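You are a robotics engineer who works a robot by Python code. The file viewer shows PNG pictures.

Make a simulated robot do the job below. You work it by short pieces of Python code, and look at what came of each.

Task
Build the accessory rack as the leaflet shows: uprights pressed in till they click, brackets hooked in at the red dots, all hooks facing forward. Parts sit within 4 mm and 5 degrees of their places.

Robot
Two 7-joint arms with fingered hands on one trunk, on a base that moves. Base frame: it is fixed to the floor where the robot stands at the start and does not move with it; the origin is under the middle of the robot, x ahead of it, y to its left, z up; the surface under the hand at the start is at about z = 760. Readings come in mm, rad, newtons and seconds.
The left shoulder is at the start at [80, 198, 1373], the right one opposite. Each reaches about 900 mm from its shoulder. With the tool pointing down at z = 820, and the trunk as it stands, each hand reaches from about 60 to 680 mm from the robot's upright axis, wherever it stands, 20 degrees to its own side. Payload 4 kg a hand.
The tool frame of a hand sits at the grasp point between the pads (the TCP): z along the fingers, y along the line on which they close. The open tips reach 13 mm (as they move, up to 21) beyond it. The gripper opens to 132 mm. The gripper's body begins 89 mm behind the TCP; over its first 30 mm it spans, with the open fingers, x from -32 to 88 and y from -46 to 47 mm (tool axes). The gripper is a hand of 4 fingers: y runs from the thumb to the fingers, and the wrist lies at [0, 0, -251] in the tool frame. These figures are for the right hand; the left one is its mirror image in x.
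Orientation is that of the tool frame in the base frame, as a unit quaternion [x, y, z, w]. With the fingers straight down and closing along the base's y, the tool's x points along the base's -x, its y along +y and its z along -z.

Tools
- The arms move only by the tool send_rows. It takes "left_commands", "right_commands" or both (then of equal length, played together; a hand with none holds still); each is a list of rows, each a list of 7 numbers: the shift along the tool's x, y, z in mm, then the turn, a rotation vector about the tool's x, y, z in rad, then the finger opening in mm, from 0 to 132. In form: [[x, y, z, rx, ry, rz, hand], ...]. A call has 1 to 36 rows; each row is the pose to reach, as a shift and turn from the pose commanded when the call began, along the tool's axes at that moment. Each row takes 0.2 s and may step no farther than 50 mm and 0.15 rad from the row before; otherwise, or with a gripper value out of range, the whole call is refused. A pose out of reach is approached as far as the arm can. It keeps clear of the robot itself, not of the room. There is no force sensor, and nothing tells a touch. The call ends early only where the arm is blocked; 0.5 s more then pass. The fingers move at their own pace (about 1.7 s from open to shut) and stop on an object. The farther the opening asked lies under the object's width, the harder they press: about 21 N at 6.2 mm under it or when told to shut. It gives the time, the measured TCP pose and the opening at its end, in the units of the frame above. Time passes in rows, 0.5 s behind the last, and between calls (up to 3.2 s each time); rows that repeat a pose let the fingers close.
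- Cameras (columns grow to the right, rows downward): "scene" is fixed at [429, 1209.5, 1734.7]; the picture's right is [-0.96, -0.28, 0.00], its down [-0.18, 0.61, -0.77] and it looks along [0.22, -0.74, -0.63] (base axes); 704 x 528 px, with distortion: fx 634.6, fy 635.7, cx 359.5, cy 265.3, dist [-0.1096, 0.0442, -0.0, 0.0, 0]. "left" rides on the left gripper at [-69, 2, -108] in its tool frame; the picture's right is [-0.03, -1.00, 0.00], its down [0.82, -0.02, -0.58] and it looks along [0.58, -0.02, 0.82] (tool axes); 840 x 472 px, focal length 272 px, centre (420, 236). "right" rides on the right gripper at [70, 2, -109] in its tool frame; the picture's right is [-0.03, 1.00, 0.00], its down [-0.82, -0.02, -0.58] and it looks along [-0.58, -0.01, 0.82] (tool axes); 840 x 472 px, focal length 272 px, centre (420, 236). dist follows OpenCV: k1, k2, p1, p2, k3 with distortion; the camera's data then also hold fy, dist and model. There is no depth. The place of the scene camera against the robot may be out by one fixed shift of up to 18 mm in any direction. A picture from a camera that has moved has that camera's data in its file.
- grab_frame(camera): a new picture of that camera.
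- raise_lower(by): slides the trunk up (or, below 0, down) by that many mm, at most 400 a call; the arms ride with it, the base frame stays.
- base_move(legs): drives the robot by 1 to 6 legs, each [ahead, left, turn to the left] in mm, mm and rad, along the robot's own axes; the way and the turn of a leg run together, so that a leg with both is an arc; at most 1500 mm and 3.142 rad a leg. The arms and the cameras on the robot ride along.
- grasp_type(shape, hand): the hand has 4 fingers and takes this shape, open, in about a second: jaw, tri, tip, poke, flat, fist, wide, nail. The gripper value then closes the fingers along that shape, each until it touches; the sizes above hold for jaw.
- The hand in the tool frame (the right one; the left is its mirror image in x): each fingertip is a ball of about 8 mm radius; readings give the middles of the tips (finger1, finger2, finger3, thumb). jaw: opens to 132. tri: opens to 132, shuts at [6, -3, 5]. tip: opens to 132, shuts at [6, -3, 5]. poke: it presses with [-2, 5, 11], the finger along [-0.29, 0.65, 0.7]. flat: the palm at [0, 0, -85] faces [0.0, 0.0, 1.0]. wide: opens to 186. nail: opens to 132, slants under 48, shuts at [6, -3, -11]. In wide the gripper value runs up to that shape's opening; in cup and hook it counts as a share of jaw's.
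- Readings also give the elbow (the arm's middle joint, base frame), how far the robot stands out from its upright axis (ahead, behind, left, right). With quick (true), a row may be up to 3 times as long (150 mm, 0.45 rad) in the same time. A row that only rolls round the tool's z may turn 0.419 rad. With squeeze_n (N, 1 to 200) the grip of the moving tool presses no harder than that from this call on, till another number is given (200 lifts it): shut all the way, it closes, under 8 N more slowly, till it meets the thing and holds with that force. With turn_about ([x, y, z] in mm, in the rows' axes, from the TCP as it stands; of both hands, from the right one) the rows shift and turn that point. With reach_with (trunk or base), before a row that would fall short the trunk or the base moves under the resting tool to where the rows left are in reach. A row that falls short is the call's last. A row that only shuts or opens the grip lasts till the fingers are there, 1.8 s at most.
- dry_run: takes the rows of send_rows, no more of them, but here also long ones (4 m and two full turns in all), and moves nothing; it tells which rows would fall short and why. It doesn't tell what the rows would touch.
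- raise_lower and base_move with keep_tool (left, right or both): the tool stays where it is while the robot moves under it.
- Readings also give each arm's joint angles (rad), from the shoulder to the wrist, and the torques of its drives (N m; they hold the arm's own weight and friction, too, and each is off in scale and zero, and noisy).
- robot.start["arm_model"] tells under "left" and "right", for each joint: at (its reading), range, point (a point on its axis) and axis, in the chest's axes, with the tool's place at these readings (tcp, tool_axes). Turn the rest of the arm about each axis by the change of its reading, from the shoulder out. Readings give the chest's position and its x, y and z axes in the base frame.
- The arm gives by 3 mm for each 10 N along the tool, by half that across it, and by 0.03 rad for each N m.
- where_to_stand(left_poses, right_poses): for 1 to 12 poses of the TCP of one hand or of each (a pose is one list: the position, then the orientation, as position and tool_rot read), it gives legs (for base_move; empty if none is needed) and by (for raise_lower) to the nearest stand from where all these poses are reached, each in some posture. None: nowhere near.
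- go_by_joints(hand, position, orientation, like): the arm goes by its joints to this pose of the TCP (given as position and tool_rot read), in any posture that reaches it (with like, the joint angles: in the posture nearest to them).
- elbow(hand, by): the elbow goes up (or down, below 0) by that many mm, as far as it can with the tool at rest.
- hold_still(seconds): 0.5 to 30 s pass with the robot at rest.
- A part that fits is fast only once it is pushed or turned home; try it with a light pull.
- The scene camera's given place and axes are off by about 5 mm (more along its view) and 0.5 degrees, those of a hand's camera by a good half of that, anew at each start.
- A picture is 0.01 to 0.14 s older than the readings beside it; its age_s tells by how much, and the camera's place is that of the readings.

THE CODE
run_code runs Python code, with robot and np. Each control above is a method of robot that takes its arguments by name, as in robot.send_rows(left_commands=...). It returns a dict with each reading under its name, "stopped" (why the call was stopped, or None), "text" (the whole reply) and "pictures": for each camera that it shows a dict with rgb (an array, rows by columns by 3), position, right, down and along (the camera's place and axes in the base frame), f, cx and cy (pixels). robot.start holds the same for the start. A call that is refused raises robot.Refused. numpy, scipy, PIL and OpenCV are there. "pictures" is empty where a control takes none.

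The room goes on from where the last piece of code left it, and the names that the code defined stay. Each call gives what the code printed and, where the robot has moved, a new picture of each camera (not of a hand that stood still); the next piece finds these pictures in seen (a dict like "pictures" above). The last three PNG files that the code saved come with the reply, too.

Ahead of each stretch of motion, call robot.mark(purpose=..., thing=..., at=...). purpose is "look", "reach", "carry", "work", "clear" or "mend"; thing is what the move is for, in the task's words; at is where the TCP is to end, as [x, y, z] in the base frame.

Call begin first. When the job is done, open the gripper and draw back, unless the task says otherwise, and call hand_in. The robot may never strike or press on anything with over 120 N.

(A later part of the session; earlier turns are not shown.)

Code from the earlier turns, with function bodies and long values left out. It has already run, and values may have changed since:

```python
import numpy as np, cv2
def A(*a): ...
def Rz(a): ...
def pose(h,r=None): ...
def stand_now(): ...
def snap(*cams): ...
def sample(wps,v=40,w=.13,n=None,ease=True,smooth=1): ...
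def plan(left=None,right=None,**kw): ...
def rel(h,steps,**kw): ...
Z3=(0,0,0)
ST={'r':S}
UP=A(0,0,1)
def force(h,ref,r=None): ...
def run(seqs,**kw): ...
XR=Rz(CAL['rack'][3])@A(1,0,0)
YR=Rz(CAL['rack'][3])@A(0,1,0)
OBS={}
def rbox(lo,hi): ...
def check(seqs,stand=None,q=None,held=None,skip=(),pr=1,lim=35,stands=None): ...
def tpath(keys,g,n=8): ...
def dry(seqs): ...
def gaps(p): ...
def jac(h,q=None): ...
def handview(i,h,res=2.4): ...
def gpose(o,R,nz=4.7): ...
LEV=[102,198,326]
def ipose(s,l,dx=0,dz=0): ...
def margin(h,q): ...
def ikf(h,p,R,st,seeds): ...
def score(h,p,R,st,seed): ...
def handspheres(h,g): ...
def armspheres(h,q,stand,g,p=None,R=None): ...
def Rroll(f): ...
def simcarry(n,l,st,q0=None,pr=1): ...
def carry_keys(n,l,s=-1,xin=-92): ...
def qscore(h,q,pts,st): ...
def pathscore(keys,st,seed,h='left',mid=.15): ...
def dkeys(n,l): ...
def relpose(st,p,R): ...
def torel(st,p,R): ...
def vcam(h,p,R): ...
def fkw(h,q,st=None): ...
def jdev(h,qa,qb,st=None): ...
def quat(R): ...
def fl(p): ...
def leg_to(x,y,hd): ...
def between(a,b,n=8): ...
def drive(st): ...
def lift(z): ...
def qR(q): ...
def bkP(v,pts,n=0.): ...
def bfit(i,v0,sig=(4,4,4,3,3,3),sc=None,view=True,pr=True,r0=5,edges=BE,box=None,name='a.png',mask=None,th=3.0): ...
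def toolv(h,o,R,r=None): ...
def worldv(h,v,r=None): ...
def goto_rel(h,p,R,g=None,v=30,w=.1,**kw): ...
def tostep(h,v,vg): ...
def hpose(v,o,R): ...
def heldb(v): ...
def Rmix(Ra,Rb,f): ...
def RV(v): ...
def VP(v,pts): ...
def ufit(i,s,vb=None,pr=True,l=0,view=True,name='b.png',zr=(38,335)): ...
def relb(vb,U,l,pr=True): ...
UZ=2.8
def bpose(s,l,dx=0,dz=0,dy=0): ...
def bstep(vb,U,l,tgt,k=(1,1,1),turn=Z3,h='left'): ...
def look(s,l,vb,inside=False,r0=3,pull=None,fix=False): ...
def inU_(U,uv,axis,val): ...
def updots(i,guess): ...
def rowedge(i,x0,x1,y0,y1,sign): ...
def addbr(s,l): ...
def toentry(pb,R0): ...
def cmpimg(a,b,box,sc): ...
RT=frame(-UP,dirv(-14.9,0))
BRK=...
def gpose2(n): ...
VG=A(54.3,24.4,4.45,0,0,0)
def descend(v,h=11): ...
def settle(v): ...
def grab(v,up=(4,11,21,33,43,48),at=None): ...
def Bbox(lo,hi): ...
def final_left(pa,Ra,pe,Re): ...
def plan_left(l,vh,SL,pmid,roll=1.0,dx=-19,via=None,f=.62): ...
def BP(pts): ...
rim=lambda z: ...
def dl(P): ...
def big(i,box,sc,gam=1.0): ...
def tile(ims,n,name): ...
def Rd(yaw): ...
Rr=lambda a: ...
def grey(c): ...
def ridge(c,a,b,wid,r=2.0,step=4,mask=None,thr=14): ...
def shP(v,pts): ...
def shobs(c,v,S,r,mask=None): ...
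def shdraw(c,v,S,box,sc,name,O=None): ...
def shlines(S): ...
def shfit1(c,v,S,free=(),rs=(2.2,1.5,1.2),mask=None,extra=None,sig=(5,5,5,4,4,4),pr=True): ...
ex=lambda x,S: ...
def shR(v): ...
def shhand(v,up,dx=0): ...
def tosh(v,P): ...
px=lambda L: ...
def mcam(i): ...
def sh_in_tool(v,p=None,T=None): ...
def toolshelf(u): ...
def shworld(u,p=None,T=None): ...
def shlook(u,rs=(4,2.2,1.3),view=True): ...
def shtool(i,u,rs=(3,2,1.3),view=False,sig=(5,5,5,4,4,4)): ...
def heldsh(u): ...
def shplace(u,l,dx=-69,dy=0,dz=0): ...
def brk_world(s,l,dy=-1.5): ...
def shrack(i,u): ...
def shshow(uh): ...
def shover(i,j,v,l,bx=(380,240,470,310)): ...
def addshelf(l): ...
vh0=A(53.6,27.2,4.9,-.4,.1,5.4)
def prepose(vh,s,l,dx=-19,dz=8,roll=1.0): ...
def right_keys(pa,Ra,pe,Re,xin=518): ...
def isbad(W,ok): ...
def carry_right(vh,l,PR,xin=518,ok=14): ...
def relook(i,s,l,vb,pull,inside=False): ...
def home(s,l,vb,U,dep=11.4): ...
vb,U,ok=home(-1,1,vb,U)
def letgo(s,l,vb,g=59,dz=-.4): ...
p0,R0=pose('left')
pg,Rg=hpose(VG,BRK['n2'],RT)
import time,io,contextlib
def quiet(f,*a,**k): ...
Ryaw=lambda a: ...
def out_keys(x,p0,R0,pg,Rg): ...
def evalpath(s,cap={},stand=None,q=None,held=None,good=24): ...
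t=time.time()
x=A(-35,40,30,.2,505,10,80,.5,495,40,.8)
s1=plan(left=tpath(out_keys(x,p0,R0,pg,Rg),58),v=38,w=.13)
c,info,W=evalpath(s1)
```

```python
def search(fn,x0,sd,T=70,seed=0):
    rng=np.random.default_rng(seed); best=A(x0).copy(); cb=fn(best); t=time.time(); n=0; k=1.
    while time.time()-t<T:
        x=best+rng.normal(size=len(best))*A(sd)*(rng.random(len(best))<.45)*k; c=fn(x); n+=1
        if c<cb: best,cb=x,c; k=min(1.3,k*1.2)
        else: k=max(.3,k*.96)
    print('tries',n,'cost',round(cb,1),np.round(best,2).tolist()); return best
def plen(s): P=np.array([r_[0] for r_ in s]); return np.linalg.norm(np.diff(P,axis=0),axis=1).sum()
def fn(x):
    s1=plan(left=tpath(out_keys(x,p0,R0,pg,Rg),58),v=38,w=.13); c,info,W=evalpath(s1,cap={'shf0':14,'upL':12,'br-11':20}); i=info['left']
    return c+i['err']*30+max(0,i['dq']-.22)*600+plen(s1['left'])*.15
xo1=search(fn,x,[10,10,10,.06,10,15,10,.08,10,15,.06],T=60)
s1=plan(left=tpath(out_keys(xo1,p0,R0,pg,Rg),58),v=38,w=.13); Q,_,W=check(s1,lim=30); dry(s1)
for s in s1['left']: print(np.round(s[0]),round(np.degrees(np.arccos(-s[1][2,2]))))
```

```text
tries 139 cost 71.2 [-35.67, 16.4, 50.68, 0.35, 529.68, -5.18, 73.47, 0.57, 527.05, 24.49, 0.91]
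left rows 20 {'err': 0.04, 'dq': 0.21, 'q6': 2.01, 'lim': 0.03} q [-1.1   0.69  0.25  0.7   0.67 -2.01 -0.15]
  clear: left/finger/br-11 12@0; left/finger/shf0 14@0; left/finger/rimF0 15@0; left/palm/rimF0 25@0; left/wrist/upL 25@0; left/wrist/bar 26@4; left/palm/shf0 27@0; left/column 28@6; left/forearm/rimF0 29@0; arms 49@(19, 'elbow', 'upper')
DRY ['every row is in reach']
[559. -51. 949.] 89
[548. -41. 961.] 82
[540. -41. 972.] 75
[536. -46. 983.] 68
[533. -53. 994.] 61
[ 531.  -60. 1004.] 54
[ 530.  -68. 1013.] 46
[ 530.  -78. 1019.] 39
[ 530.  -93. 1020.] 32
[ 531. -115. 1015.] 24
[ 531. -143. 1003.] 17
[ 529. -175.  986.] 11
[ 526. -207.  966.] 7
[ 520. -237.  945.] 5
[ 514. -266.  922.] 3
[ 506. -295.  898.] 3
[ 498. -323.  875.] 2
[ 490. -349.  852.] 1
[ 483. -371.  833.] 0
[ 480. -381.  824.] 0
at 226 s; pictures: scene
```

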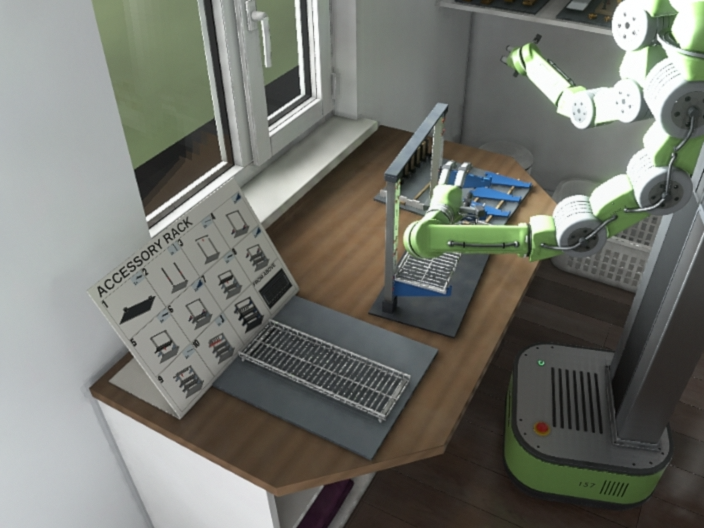

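```python
robot.mark(purpose='reach',thing='bracket',at=fl(pg))
r=run(s1); print(r['stopped'],stand_now())
if not r['stopped']:
    c=snap('left'); v=bfit(c['id'],toolv('left',BRK['n2'],RT),sig=(5,5,5,.3,.3,3))
```

```text
left err [-0.6  -3.06  0.75] rot deg [-0.03 -0.23  0.2 ] w 59.0
None (120.1, -102.6, np.float64(4.968251610657147), 1293.2)
pic 197 left
bracket in tool [53.57 23.96 48.07  0.01 -0.19  0.11] +- [0.08 0.09 0.16 0.22 0.25 0.06] edges [(40, 0, -0.23), (11, 0, -0.04), (25, 1, 0.17), (40, 1, -0.25), (9, 0, -0.03), (6, 0, -0.04), (6, 0, 0.03), (6, 0, 0.16), (3, 0, -0.11), (5, 0, 0.19)]
at 230 s; pictures: scene, left, a.png
```

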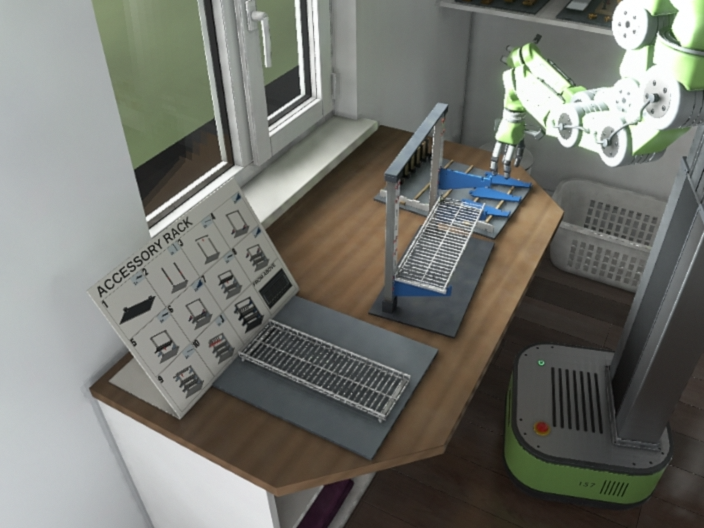

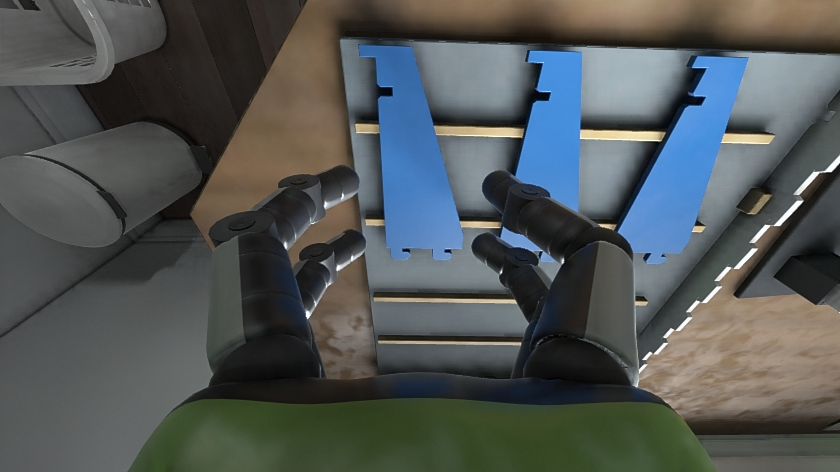

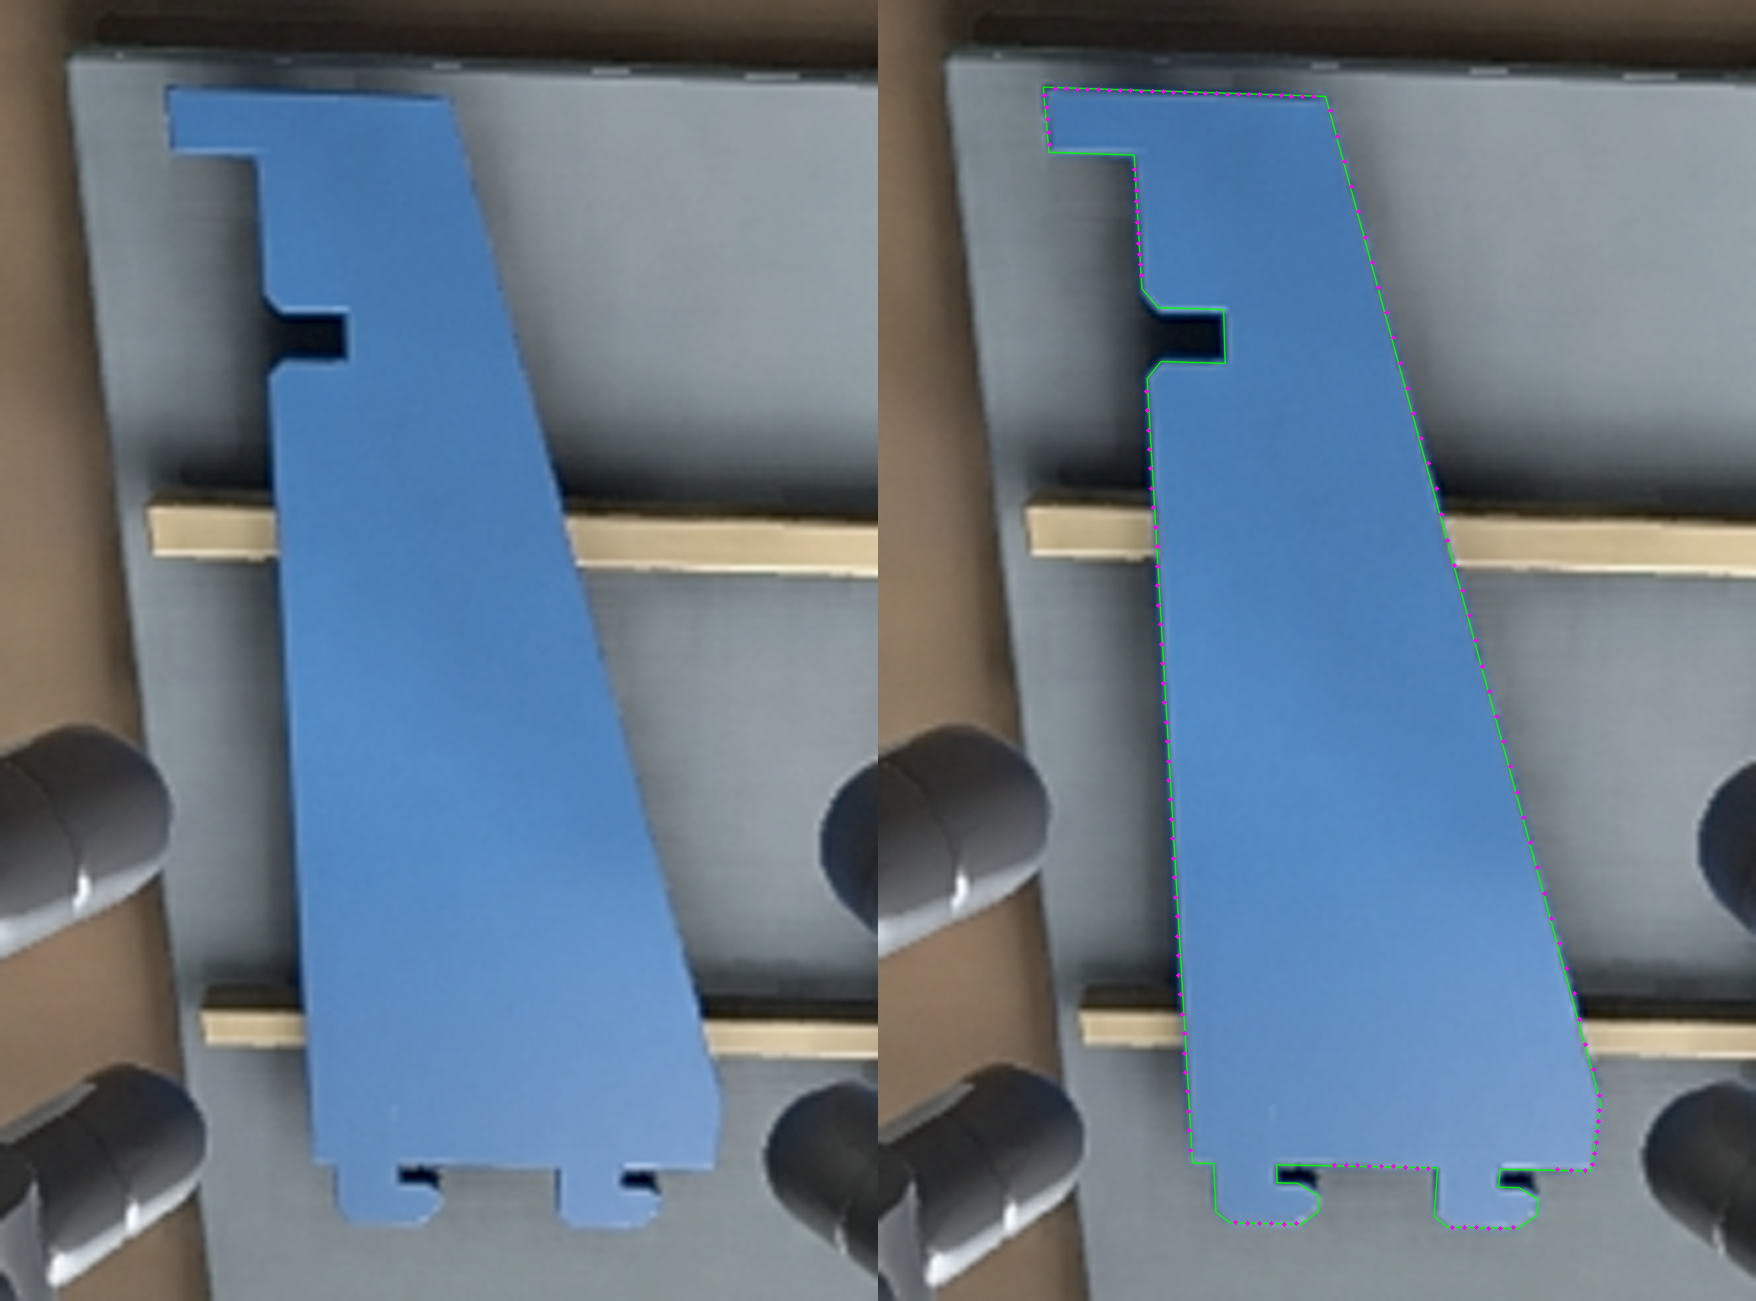

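```python
def pick(v,at):
    v=descend(v); v=settle(v); e=v-VG
    if abs(e[0])<2 and abs(e[1])<2 and -.6<e[2]<2 and abs(e[5])<1: return grab(v,at=at)[1]
    print('NOT GRIPPED',e); return v
vh=pick(v,prepose(vh0,1,1)[0])
```

```text
left p [ 480.7 -382.2  791.8] err [ 1.23 -1.84  0.17] rot deg [-0.06 -0.45  0.19] w 59.0
pic 198 left
bracket in tool [53.35 25.23 14.25  0.22 -0.15  0.15] +- [0.07 0.08 0.13 0.2  0.25 0.07] edges [(40, 0, -0.3), (13, 0, -0.07), (31, 1, 0.16), (40, 1, -0.36), (11, 0, -0.03), (7, 0, -0.07), (7, 0, -0.01), (6, 0, 0.22), (4, 0, 0.04), (6, 0, 0.18)]
left p [ 479.6 -381.6  783.1] err [ 1.12 -0.76  1.03] rot deg [-0.24 -0.08  0.1 ] w 59.0
pic 199 left
bracket in tool [54.32 23.66  5.28  0.28  0.23 -0.18] +- [0.06 0.07 0.12 0.18 0.23 0.07] edges [(40, 0, -0.26), (14, 0, -0.06), (33, 1, 0.18), (40, 1, -0.36), (11, 0, -0.17), (8, 0, 0.03), (7, 0, -0.03), (6, 0, 0.21), (4, 0, 0.06), (7, 0, 0.17)]
left p [ 479.8 -384.4  782.6] err [ 1.28 -3.89  1.46] rot deg [-0.37 -0.18  0.21] w 36.3
[[-18.0, 27.0, 5.6], [18.3, 28.9, 5.5], [17.8, -31.5, 5.1], [-18.1, -20.7, 5.6]]
pic 200 left
bracket in tool [54.   25.57  4.8   0.38 -0.12  3.94] +- [0.06 0.07 0.11 0.18 0.18 0.05] edges [(26, 0, -0.38), (14, 0, -0.08), (34, 1, 0.27), (29, 0, -0.17), (11, 0, -0.12), (8, 0, -0.01), (7, 0, 0.08), (6, 0, 0.16), (4, 0, -0.13), (7, 0, 0.2)]
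left p [ 479.4 -381.6  828.9] err [ 0.88 -1.09 -0.24] rot deg [-0.13 -0.1   0.23] w 35.8
pic 201 left
bracket in tool [54.06 25.5   5.61  0.7  -0.52  4.11] +- [0.06 0.07 0.12 0.21 0.17 0.05] edges [(27, 0, -0.11), (14, 0, -0.0), (34, 1, 0.07), (29, 0, 0.03), (11, 0, -0.09), (7, 0, 0.03), (7, 0, -0.22), (6, 0, 0.17), (4, 0, 0.29), (7, 0, 0.04)]
at 235 s; pictures: scene, left, b.png, a.png
```

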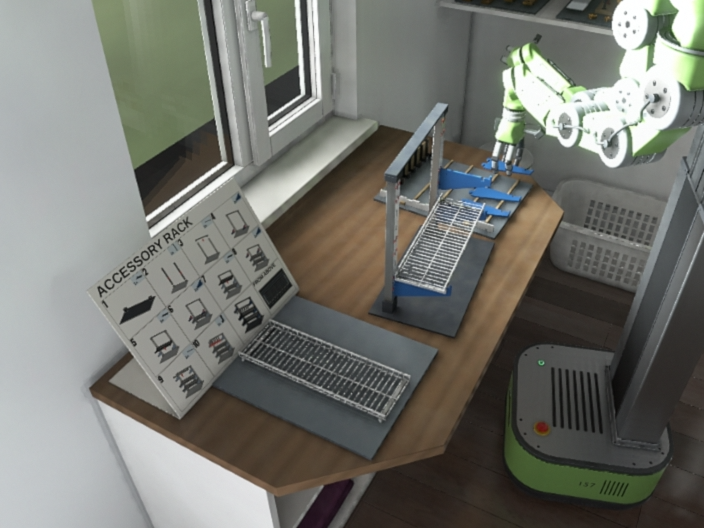

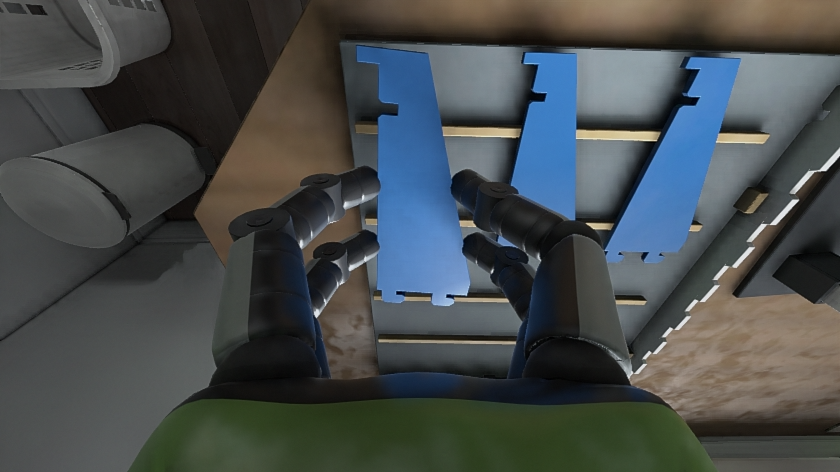

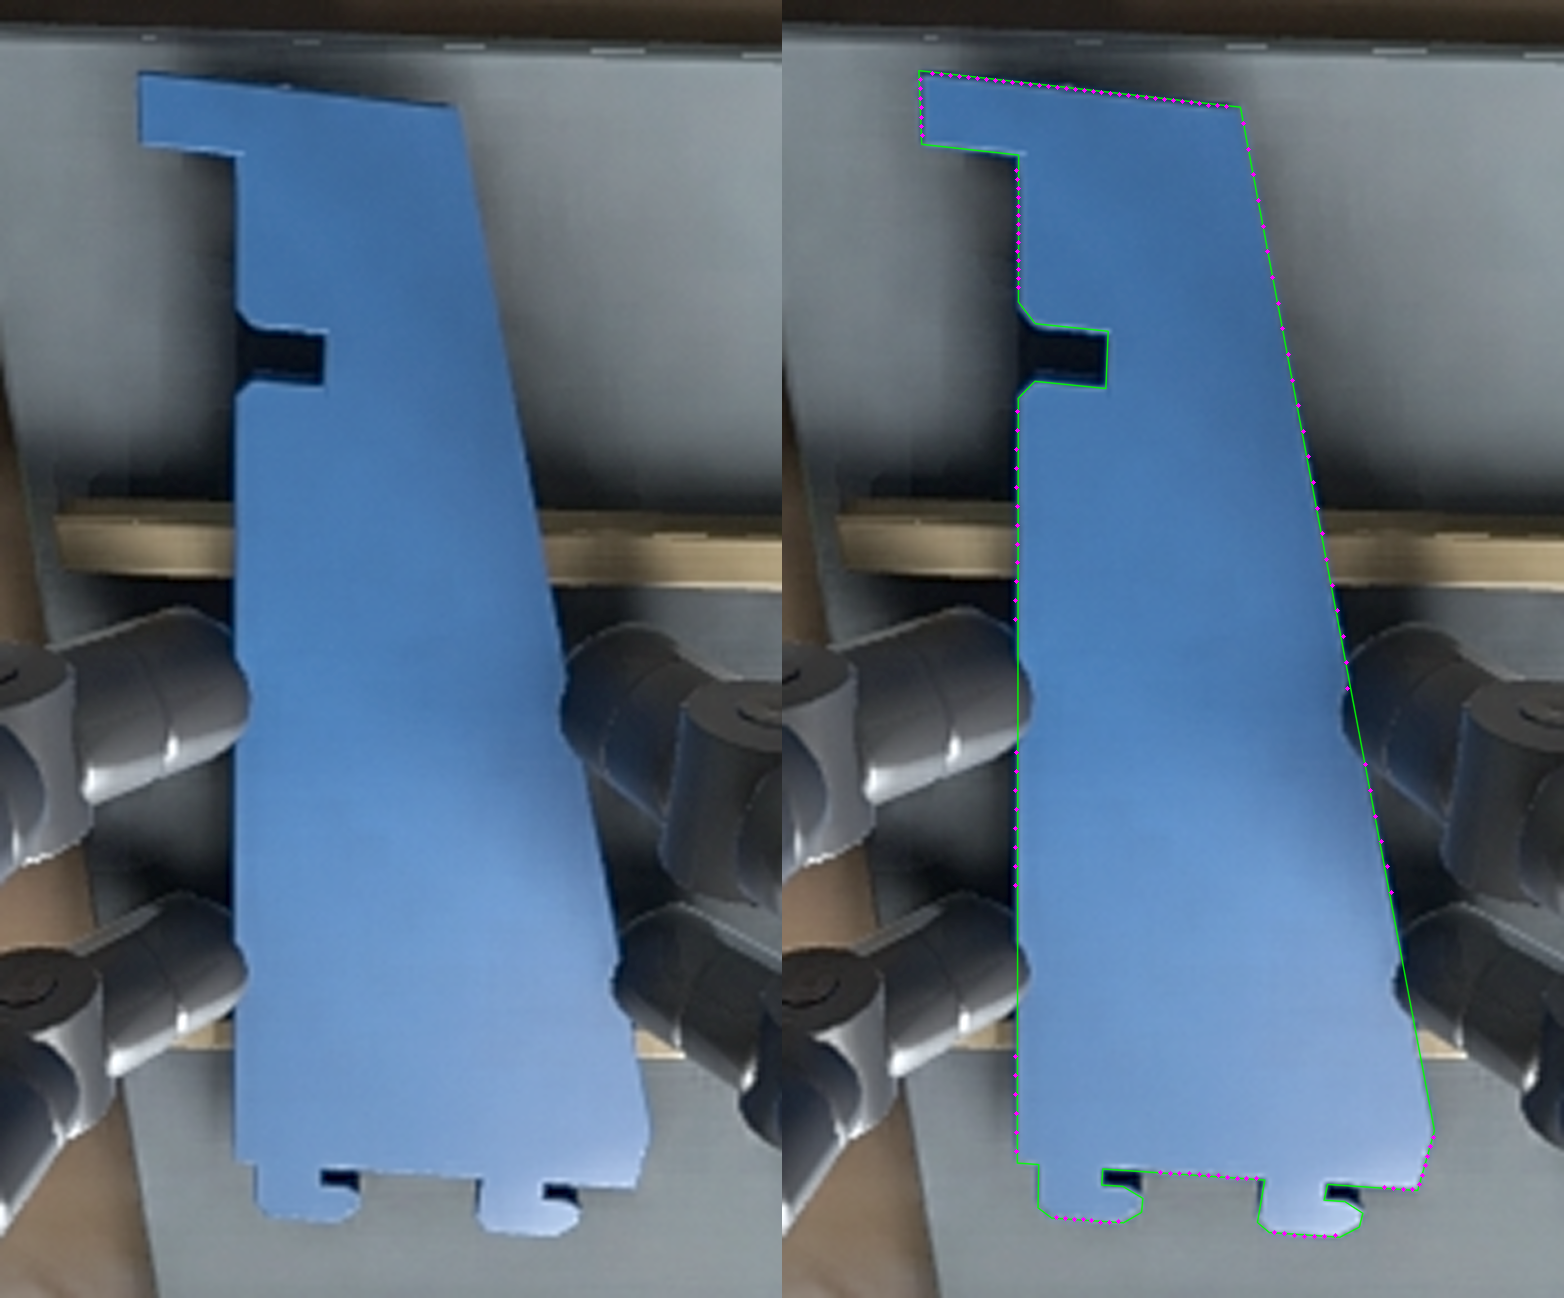

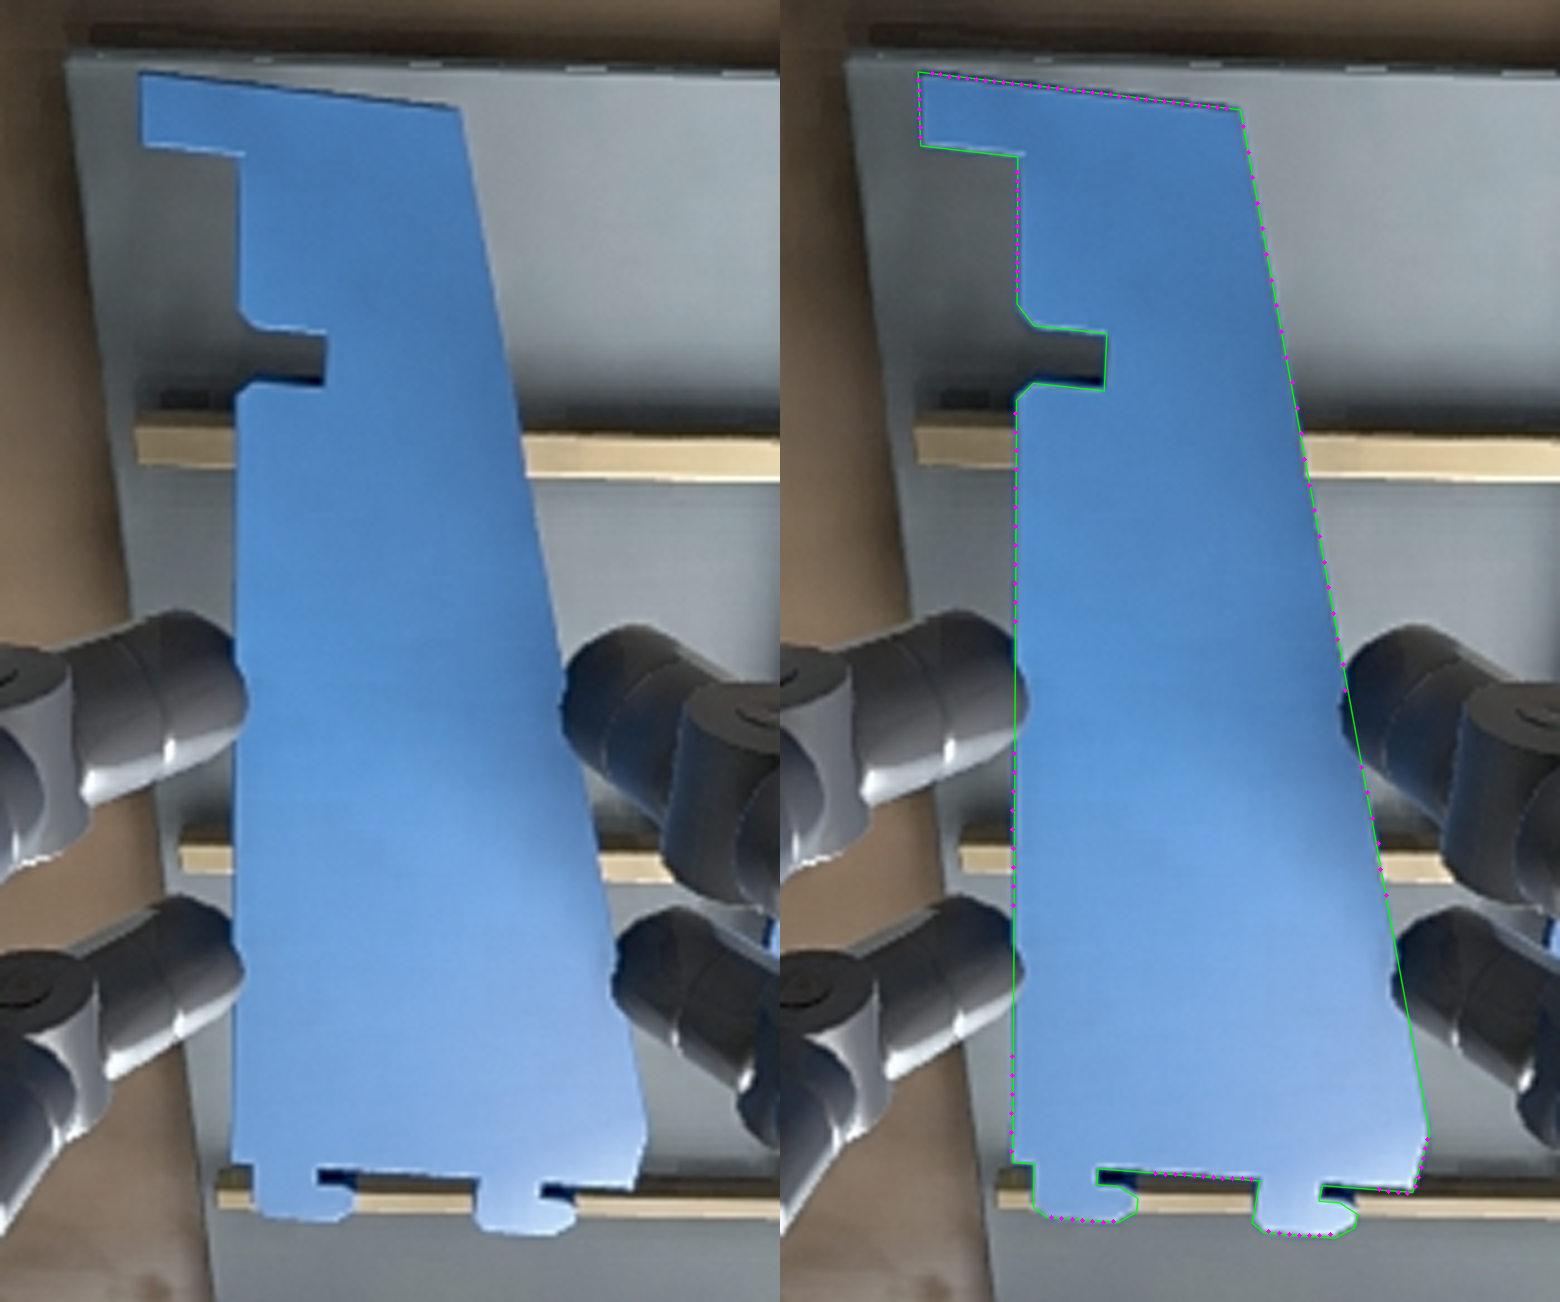

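```python
vh[2:5]=(4.9,.3,-.1)
SL=(163,248,5.5)
def left_plan(x,l,vh,SL,pr=False):
    p0,R0=pose('left'); s0=stand_now(); pe,Re=prepose(vh,1,l,roll=.6); H={'left':heldb(vh)}
    pm=A(x[0],x[1],x[2]); Rm=Rz(s0[2]-SL[2])@Rmix(Rz(SL[2]-s0[2])@R0,Re,x[3])
    s1=plan(left=tpath([(p0,R0),(p0*.5+pm*.5+A(x[4],x[5],x[6]),Rmix(R0,Rm,x[7])),(pm,Rm)],0),v=36,w=.11)
    ck=check if pr else (lambda *a,**k:quiet(check,*a,**k))
    Q,i1,W1=ck(s1,held=H,lim=32); se=tuple(SL)+(s0[3],)
    _,_,W2=ck({},q=Q,stands=between(s0,se,16),held=H,lim=32)
    pa,Ra=relpose(se,*torel(s0,pm,Rm)); s2=sample([(pa,Ra,0)]+final_left(pa,Ra,pe,Re),v=32,w=.1); Q3,i3,W3=ck({'left':s2},stand=se,q=Q,held=H,lim=32)
    c=0
    for W,g in((W1,26),(W2,26),(W3,24)):
        for k,v_ in W.items():
            if W is W3 and k[1:]==('held','upL'): c+=max(0,5-v_[0])**2*4; continue
            c+=max(0,g-v_[0])**2
    c+=(i1['left']['err']+i3['left']['err'])*30+(plen(s1['left'])+plen(s2))*.12+max(0,i1['left']['dq']-.22)*600
    return c,s1,pe,Re
xl=search(lambda x:left_plan(x,1,vh,SL)[0],A(505,-210,1025,.5,-5,-20,10,.35),[8,20,12,.07,10,15,15,.08],T=60)
c,s1,pe,Re=left_plan(xl,1,vh,SL,True); dry(s1)
```

```text
tries 95 cost 44.7 [511.39, -195.01, 1026.42, 0.38, 4.7, -5.86, -13.63, 0.33]
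left rows 9 {'err': 0.04, 'dq': 0.17, 'q6': 2.02, 'lim': 0.39} q [-0.5  -0.33  1.49  0.98  1.59 -2.48 -0.1 ]
  clear: arms 61@(0, 'elbow', 'upper'); left/column 72@8
  clear: left/held/upR 27@5; left/held/br-11 27@4; arms 163@(8, 'held', 'elbow')
left rows 12 {'err': 0.01, 'dq': 0.09, 'q6': 2.16, 'lim': 0.43} q [-0.03 -0.25  0.94  0.78  2.31 -2.17 -0.85]
  clear: left/held/upL 6@11; left/column 26@9; arms 165@(0, 'held', 'elbow')
DRY ['every row is in reach']
at 235 s; pictures: scene
```

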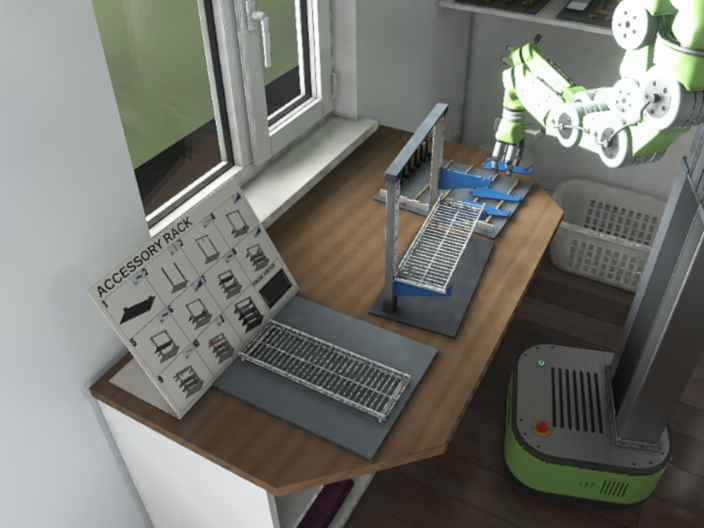

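```python
def carry_left(s1,pe,Re,vh,SL):
    H={'left':heldb(vh)}; robot.mark(purpose='carry',thing='bracket',at=fl(pe))
    r=run(s1)
    if r['stopped']: print(r['stopped']); return
    s0=stand_now(); _,_,W=check({},stands=between(s0,tuple(SL)+(s0[3],),16),held=H,lim=32)
    if isbad(W,17): print('NOT DRIVEN'); return
    r=drive(SL)
    if r['stopped']: print(r['stopped']); return
    print(stand_now()); pa,Ra=pose('left'); s2=plan(left=final_left(pa,Ra,pe,Re),v=32,w=.1); Q,_,W=check(s2,held=H,lim=30); dry(s2)
    if isbad(W,14): print('NOT RUN',isbad(W,14)); return
    r=run(s2); print(r['stopped']); return r
r=carry_left(s1,pe,Re,vh,SL)
if r: vb,U=look(1,1,vh,pull=vh[2:5])
```

```text
left err [ 0.01 -1.69 -1.32] rot deg [-0.19 -0.08 -0.18] w 35.5
  clear: left/held/upR 27@5; left/held/br-11 28@5; arms 161@(10, 'held', 'elbow')
(166.3, 245.5, np.float64(5.28469271864653), 1292.5)
left rows 12 {'err': 0.01, 'dq': 0.09, 'q6': 2.17, 'lim': 0.43} q [-0.02 -0.27  0.94  0.81  2.31 -2.19 -0.83]
  clear: left/held/upL 7@11; left/column 24@9; arms 164@(0, 'held', 'elbow')
DRY ['every row is in reach']
left err [ 1.22 -1.34  0.1 ] rot deg [ 0.02 -0.11 -0.08] w 35.3
None
pic 202 left
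in hand [54.21 25.61  5.46  0.29  0.31  4.21]
upright: shift (rack axes) [ 0.1  -1.35 -0.95] turn [ 0.12 -0.07  0.23] +- [0.38 0.08 0.32 0.15 0.18 0.43] dots 3 edges 20 med 0.28
hooks (depth in, y, z over seat) [-6.55 -0.21  9.49] [-6.47  0.09  9.49] turn [ 0.52 -0.15  0.11] root gap 17.58 17.44
at 244 s; pictures: scene, right, left, b.png
```

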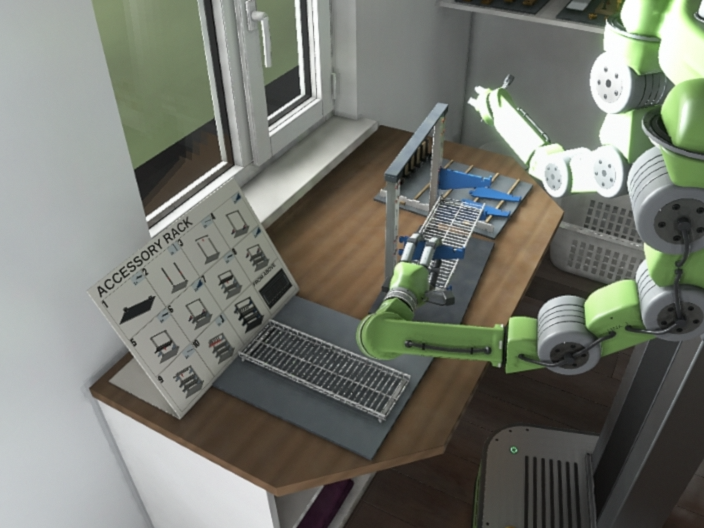

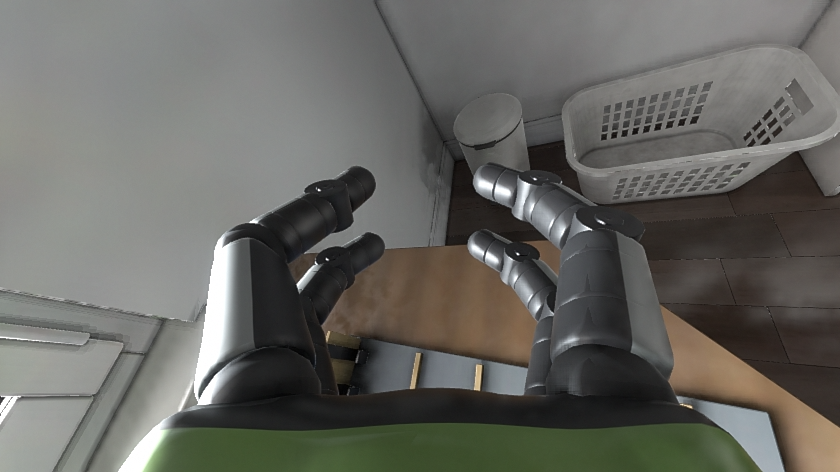

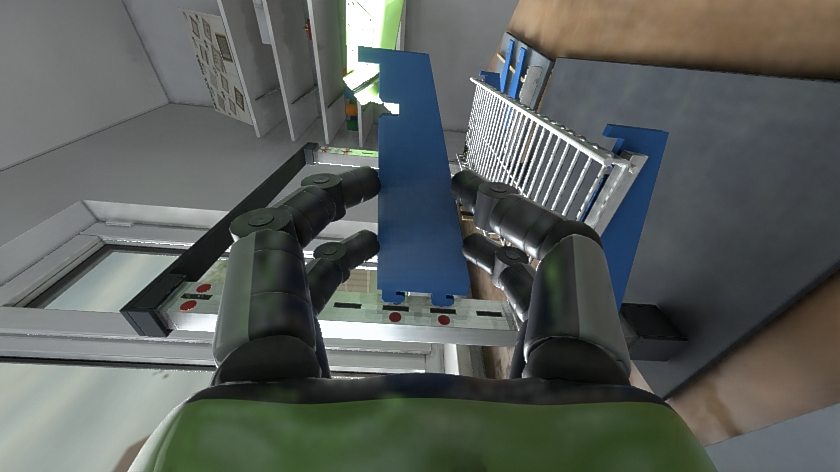

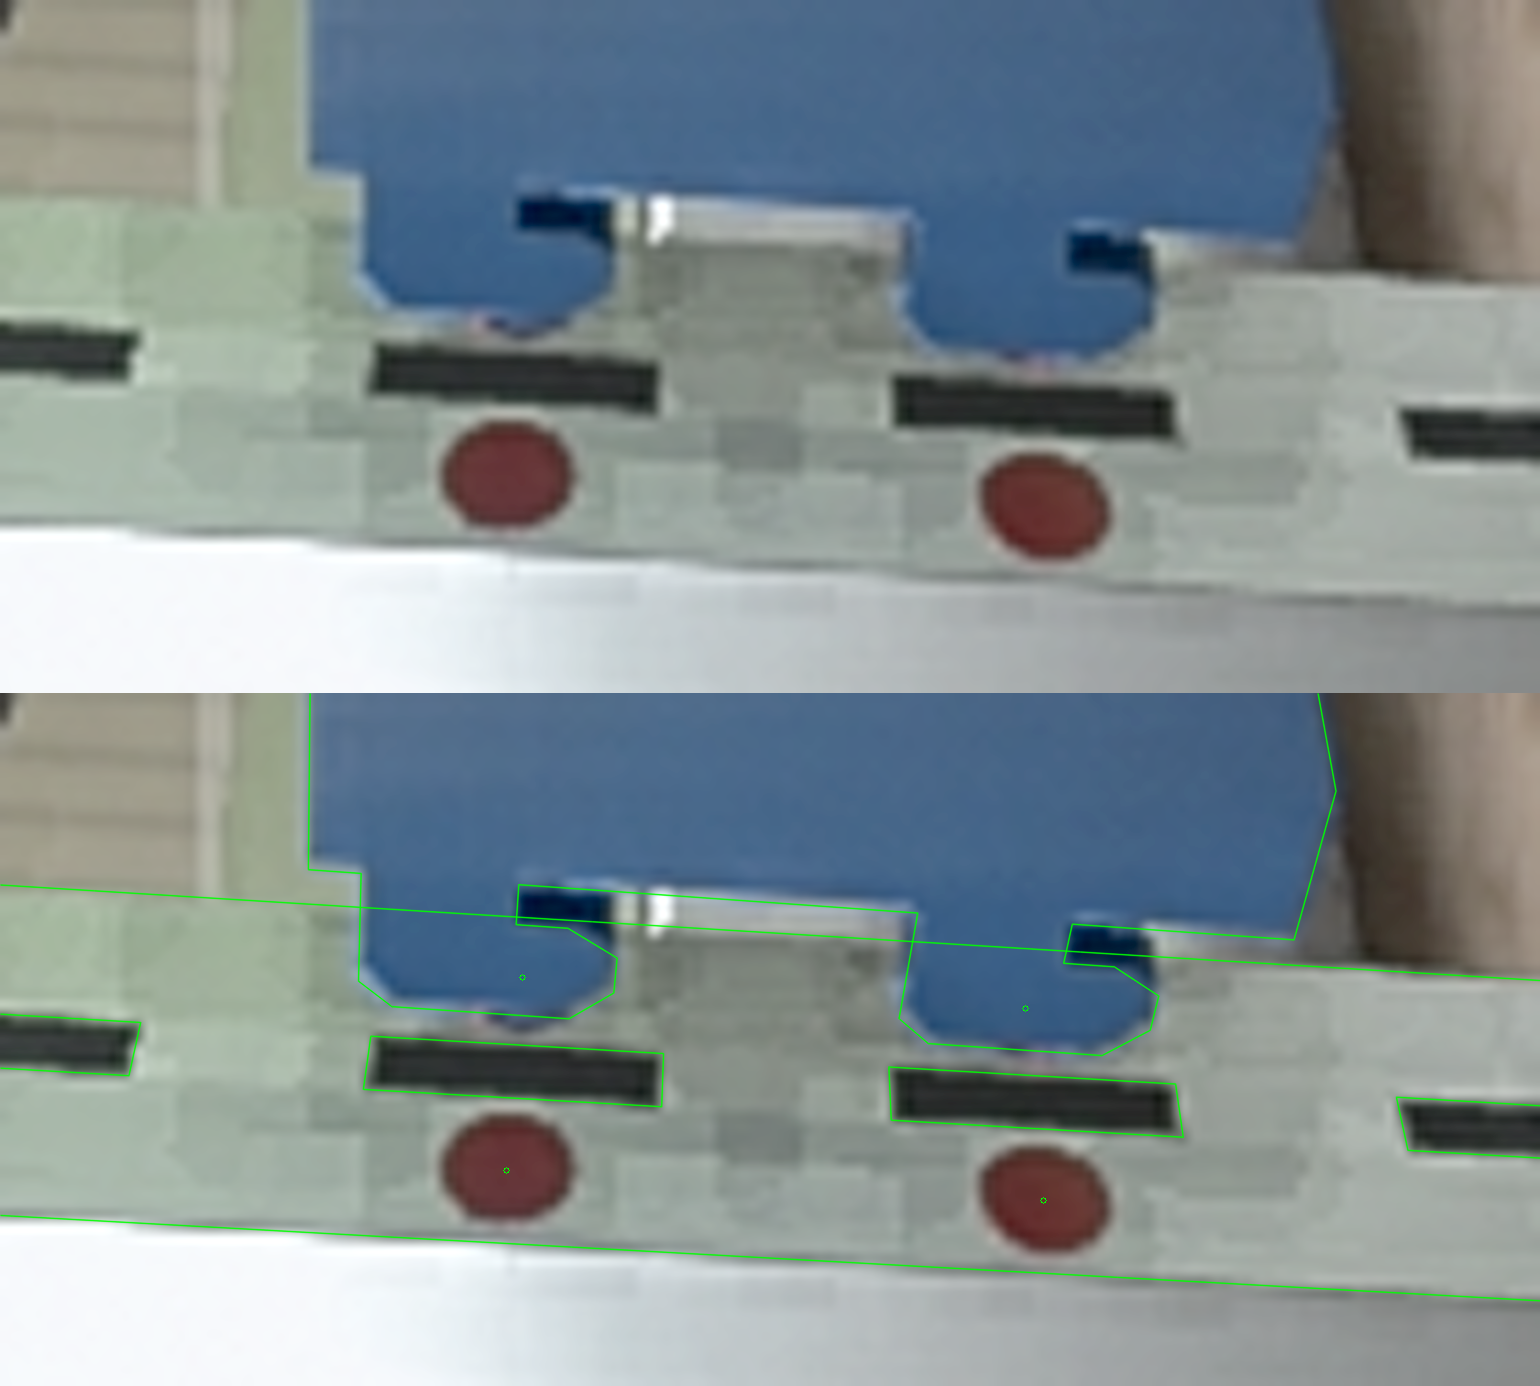

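```python
def enter(s,l,vb,U,pull,y0=-.35,turn=(.5,0,0)):
    d,w=bstep(vb,U,l,(-1.8,y0,7.8),turn=turn); print(d,w)
    rel('left',[(d*.6,w,0),(d,w,0)])
    vb,U=look(s,l,vb,pull=pull); o=relb(vb,U,l,False)[0].mean(0)
    if abs(o[1]-y0)>.9 or abs(o[2]-7.7)>1.5: print('NOT LINED UP'); return vb,U,False
    return feel(s,l,vb,U,y0)
def feel(s,l,vb,U,y0=-.35):
    d,w=bstep(vb,U,l,(2.3,y0,7.7),turn=Z3,k=Z3); print(d); dx=XR*(d@XR)
    robot.mark(purpose='work',thing='bracket',at=fl(pose('left')[0]+d+9*XR-7.5*UP)); ref=ST['r']
    rel('left',[(d-.75*dx,Z3,0),(d,Z3,0)]); print(force('left',ref))
    vb,U=look(s,l,vb,inside=True); return vb,U,True
vb,U,ok=enter(1,1,vb,U,vh[2:5])
```

```text
[ 4.69 -0.69 -1.52] [-0.01  0.15 -0.11]
left p [588.2 226.4 951.3] err [-0.67 -0.35 -0.68] rot deg [ 0.2  -0.11  0.02] w 35.3
pic 203 left
in hand [54.22 25.54  5.   -0.08  0.48  4.15]
upright: shift (rack axes) [-0.85 -0.45 -0.97] turn [0.12 0.   0.16] +- [0.4  0.09 0.33 0.15 0.18 0.41] dots 4 edges 17 med 0.24
hooks (depth in, y, z over seat) [-2.84 -0.12  6.9 ] [-2.85  0.04  6.9 ] turn [0.3  0.01 0.35] root gap 13.84 13.850000000000001
[ 5.08 -0.89  0.8 ]
left p [594.  225.2 952.8] err [ 0.05 -0.66  0.02] rot deg [ 0.2  -0.11  0.02] w 35.3
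[ 3.2  0.5 -0.9 -0.2  0.  -0.6]
pic 204 left
in hand [54.24 25.6   4.98 -0.05  0.5   4.24]
upright: shift (rack axes) [-0.52 -0.5  -0.66] turn [0.16 0.03 0.13] +- [0.38 0.08 0.32 0.15 0.17 0.42] dots 4 edges 16 med 0.19
hooks (depth in, y, z over seat) [ 2.75 -0.57  8.16] [ 2.81 -0.41  8.16] turn [ 0.3 -0.1  0.4] root gap 8.27 8.170000000000002
at 245 s; pictures: scene, left, b.png
```

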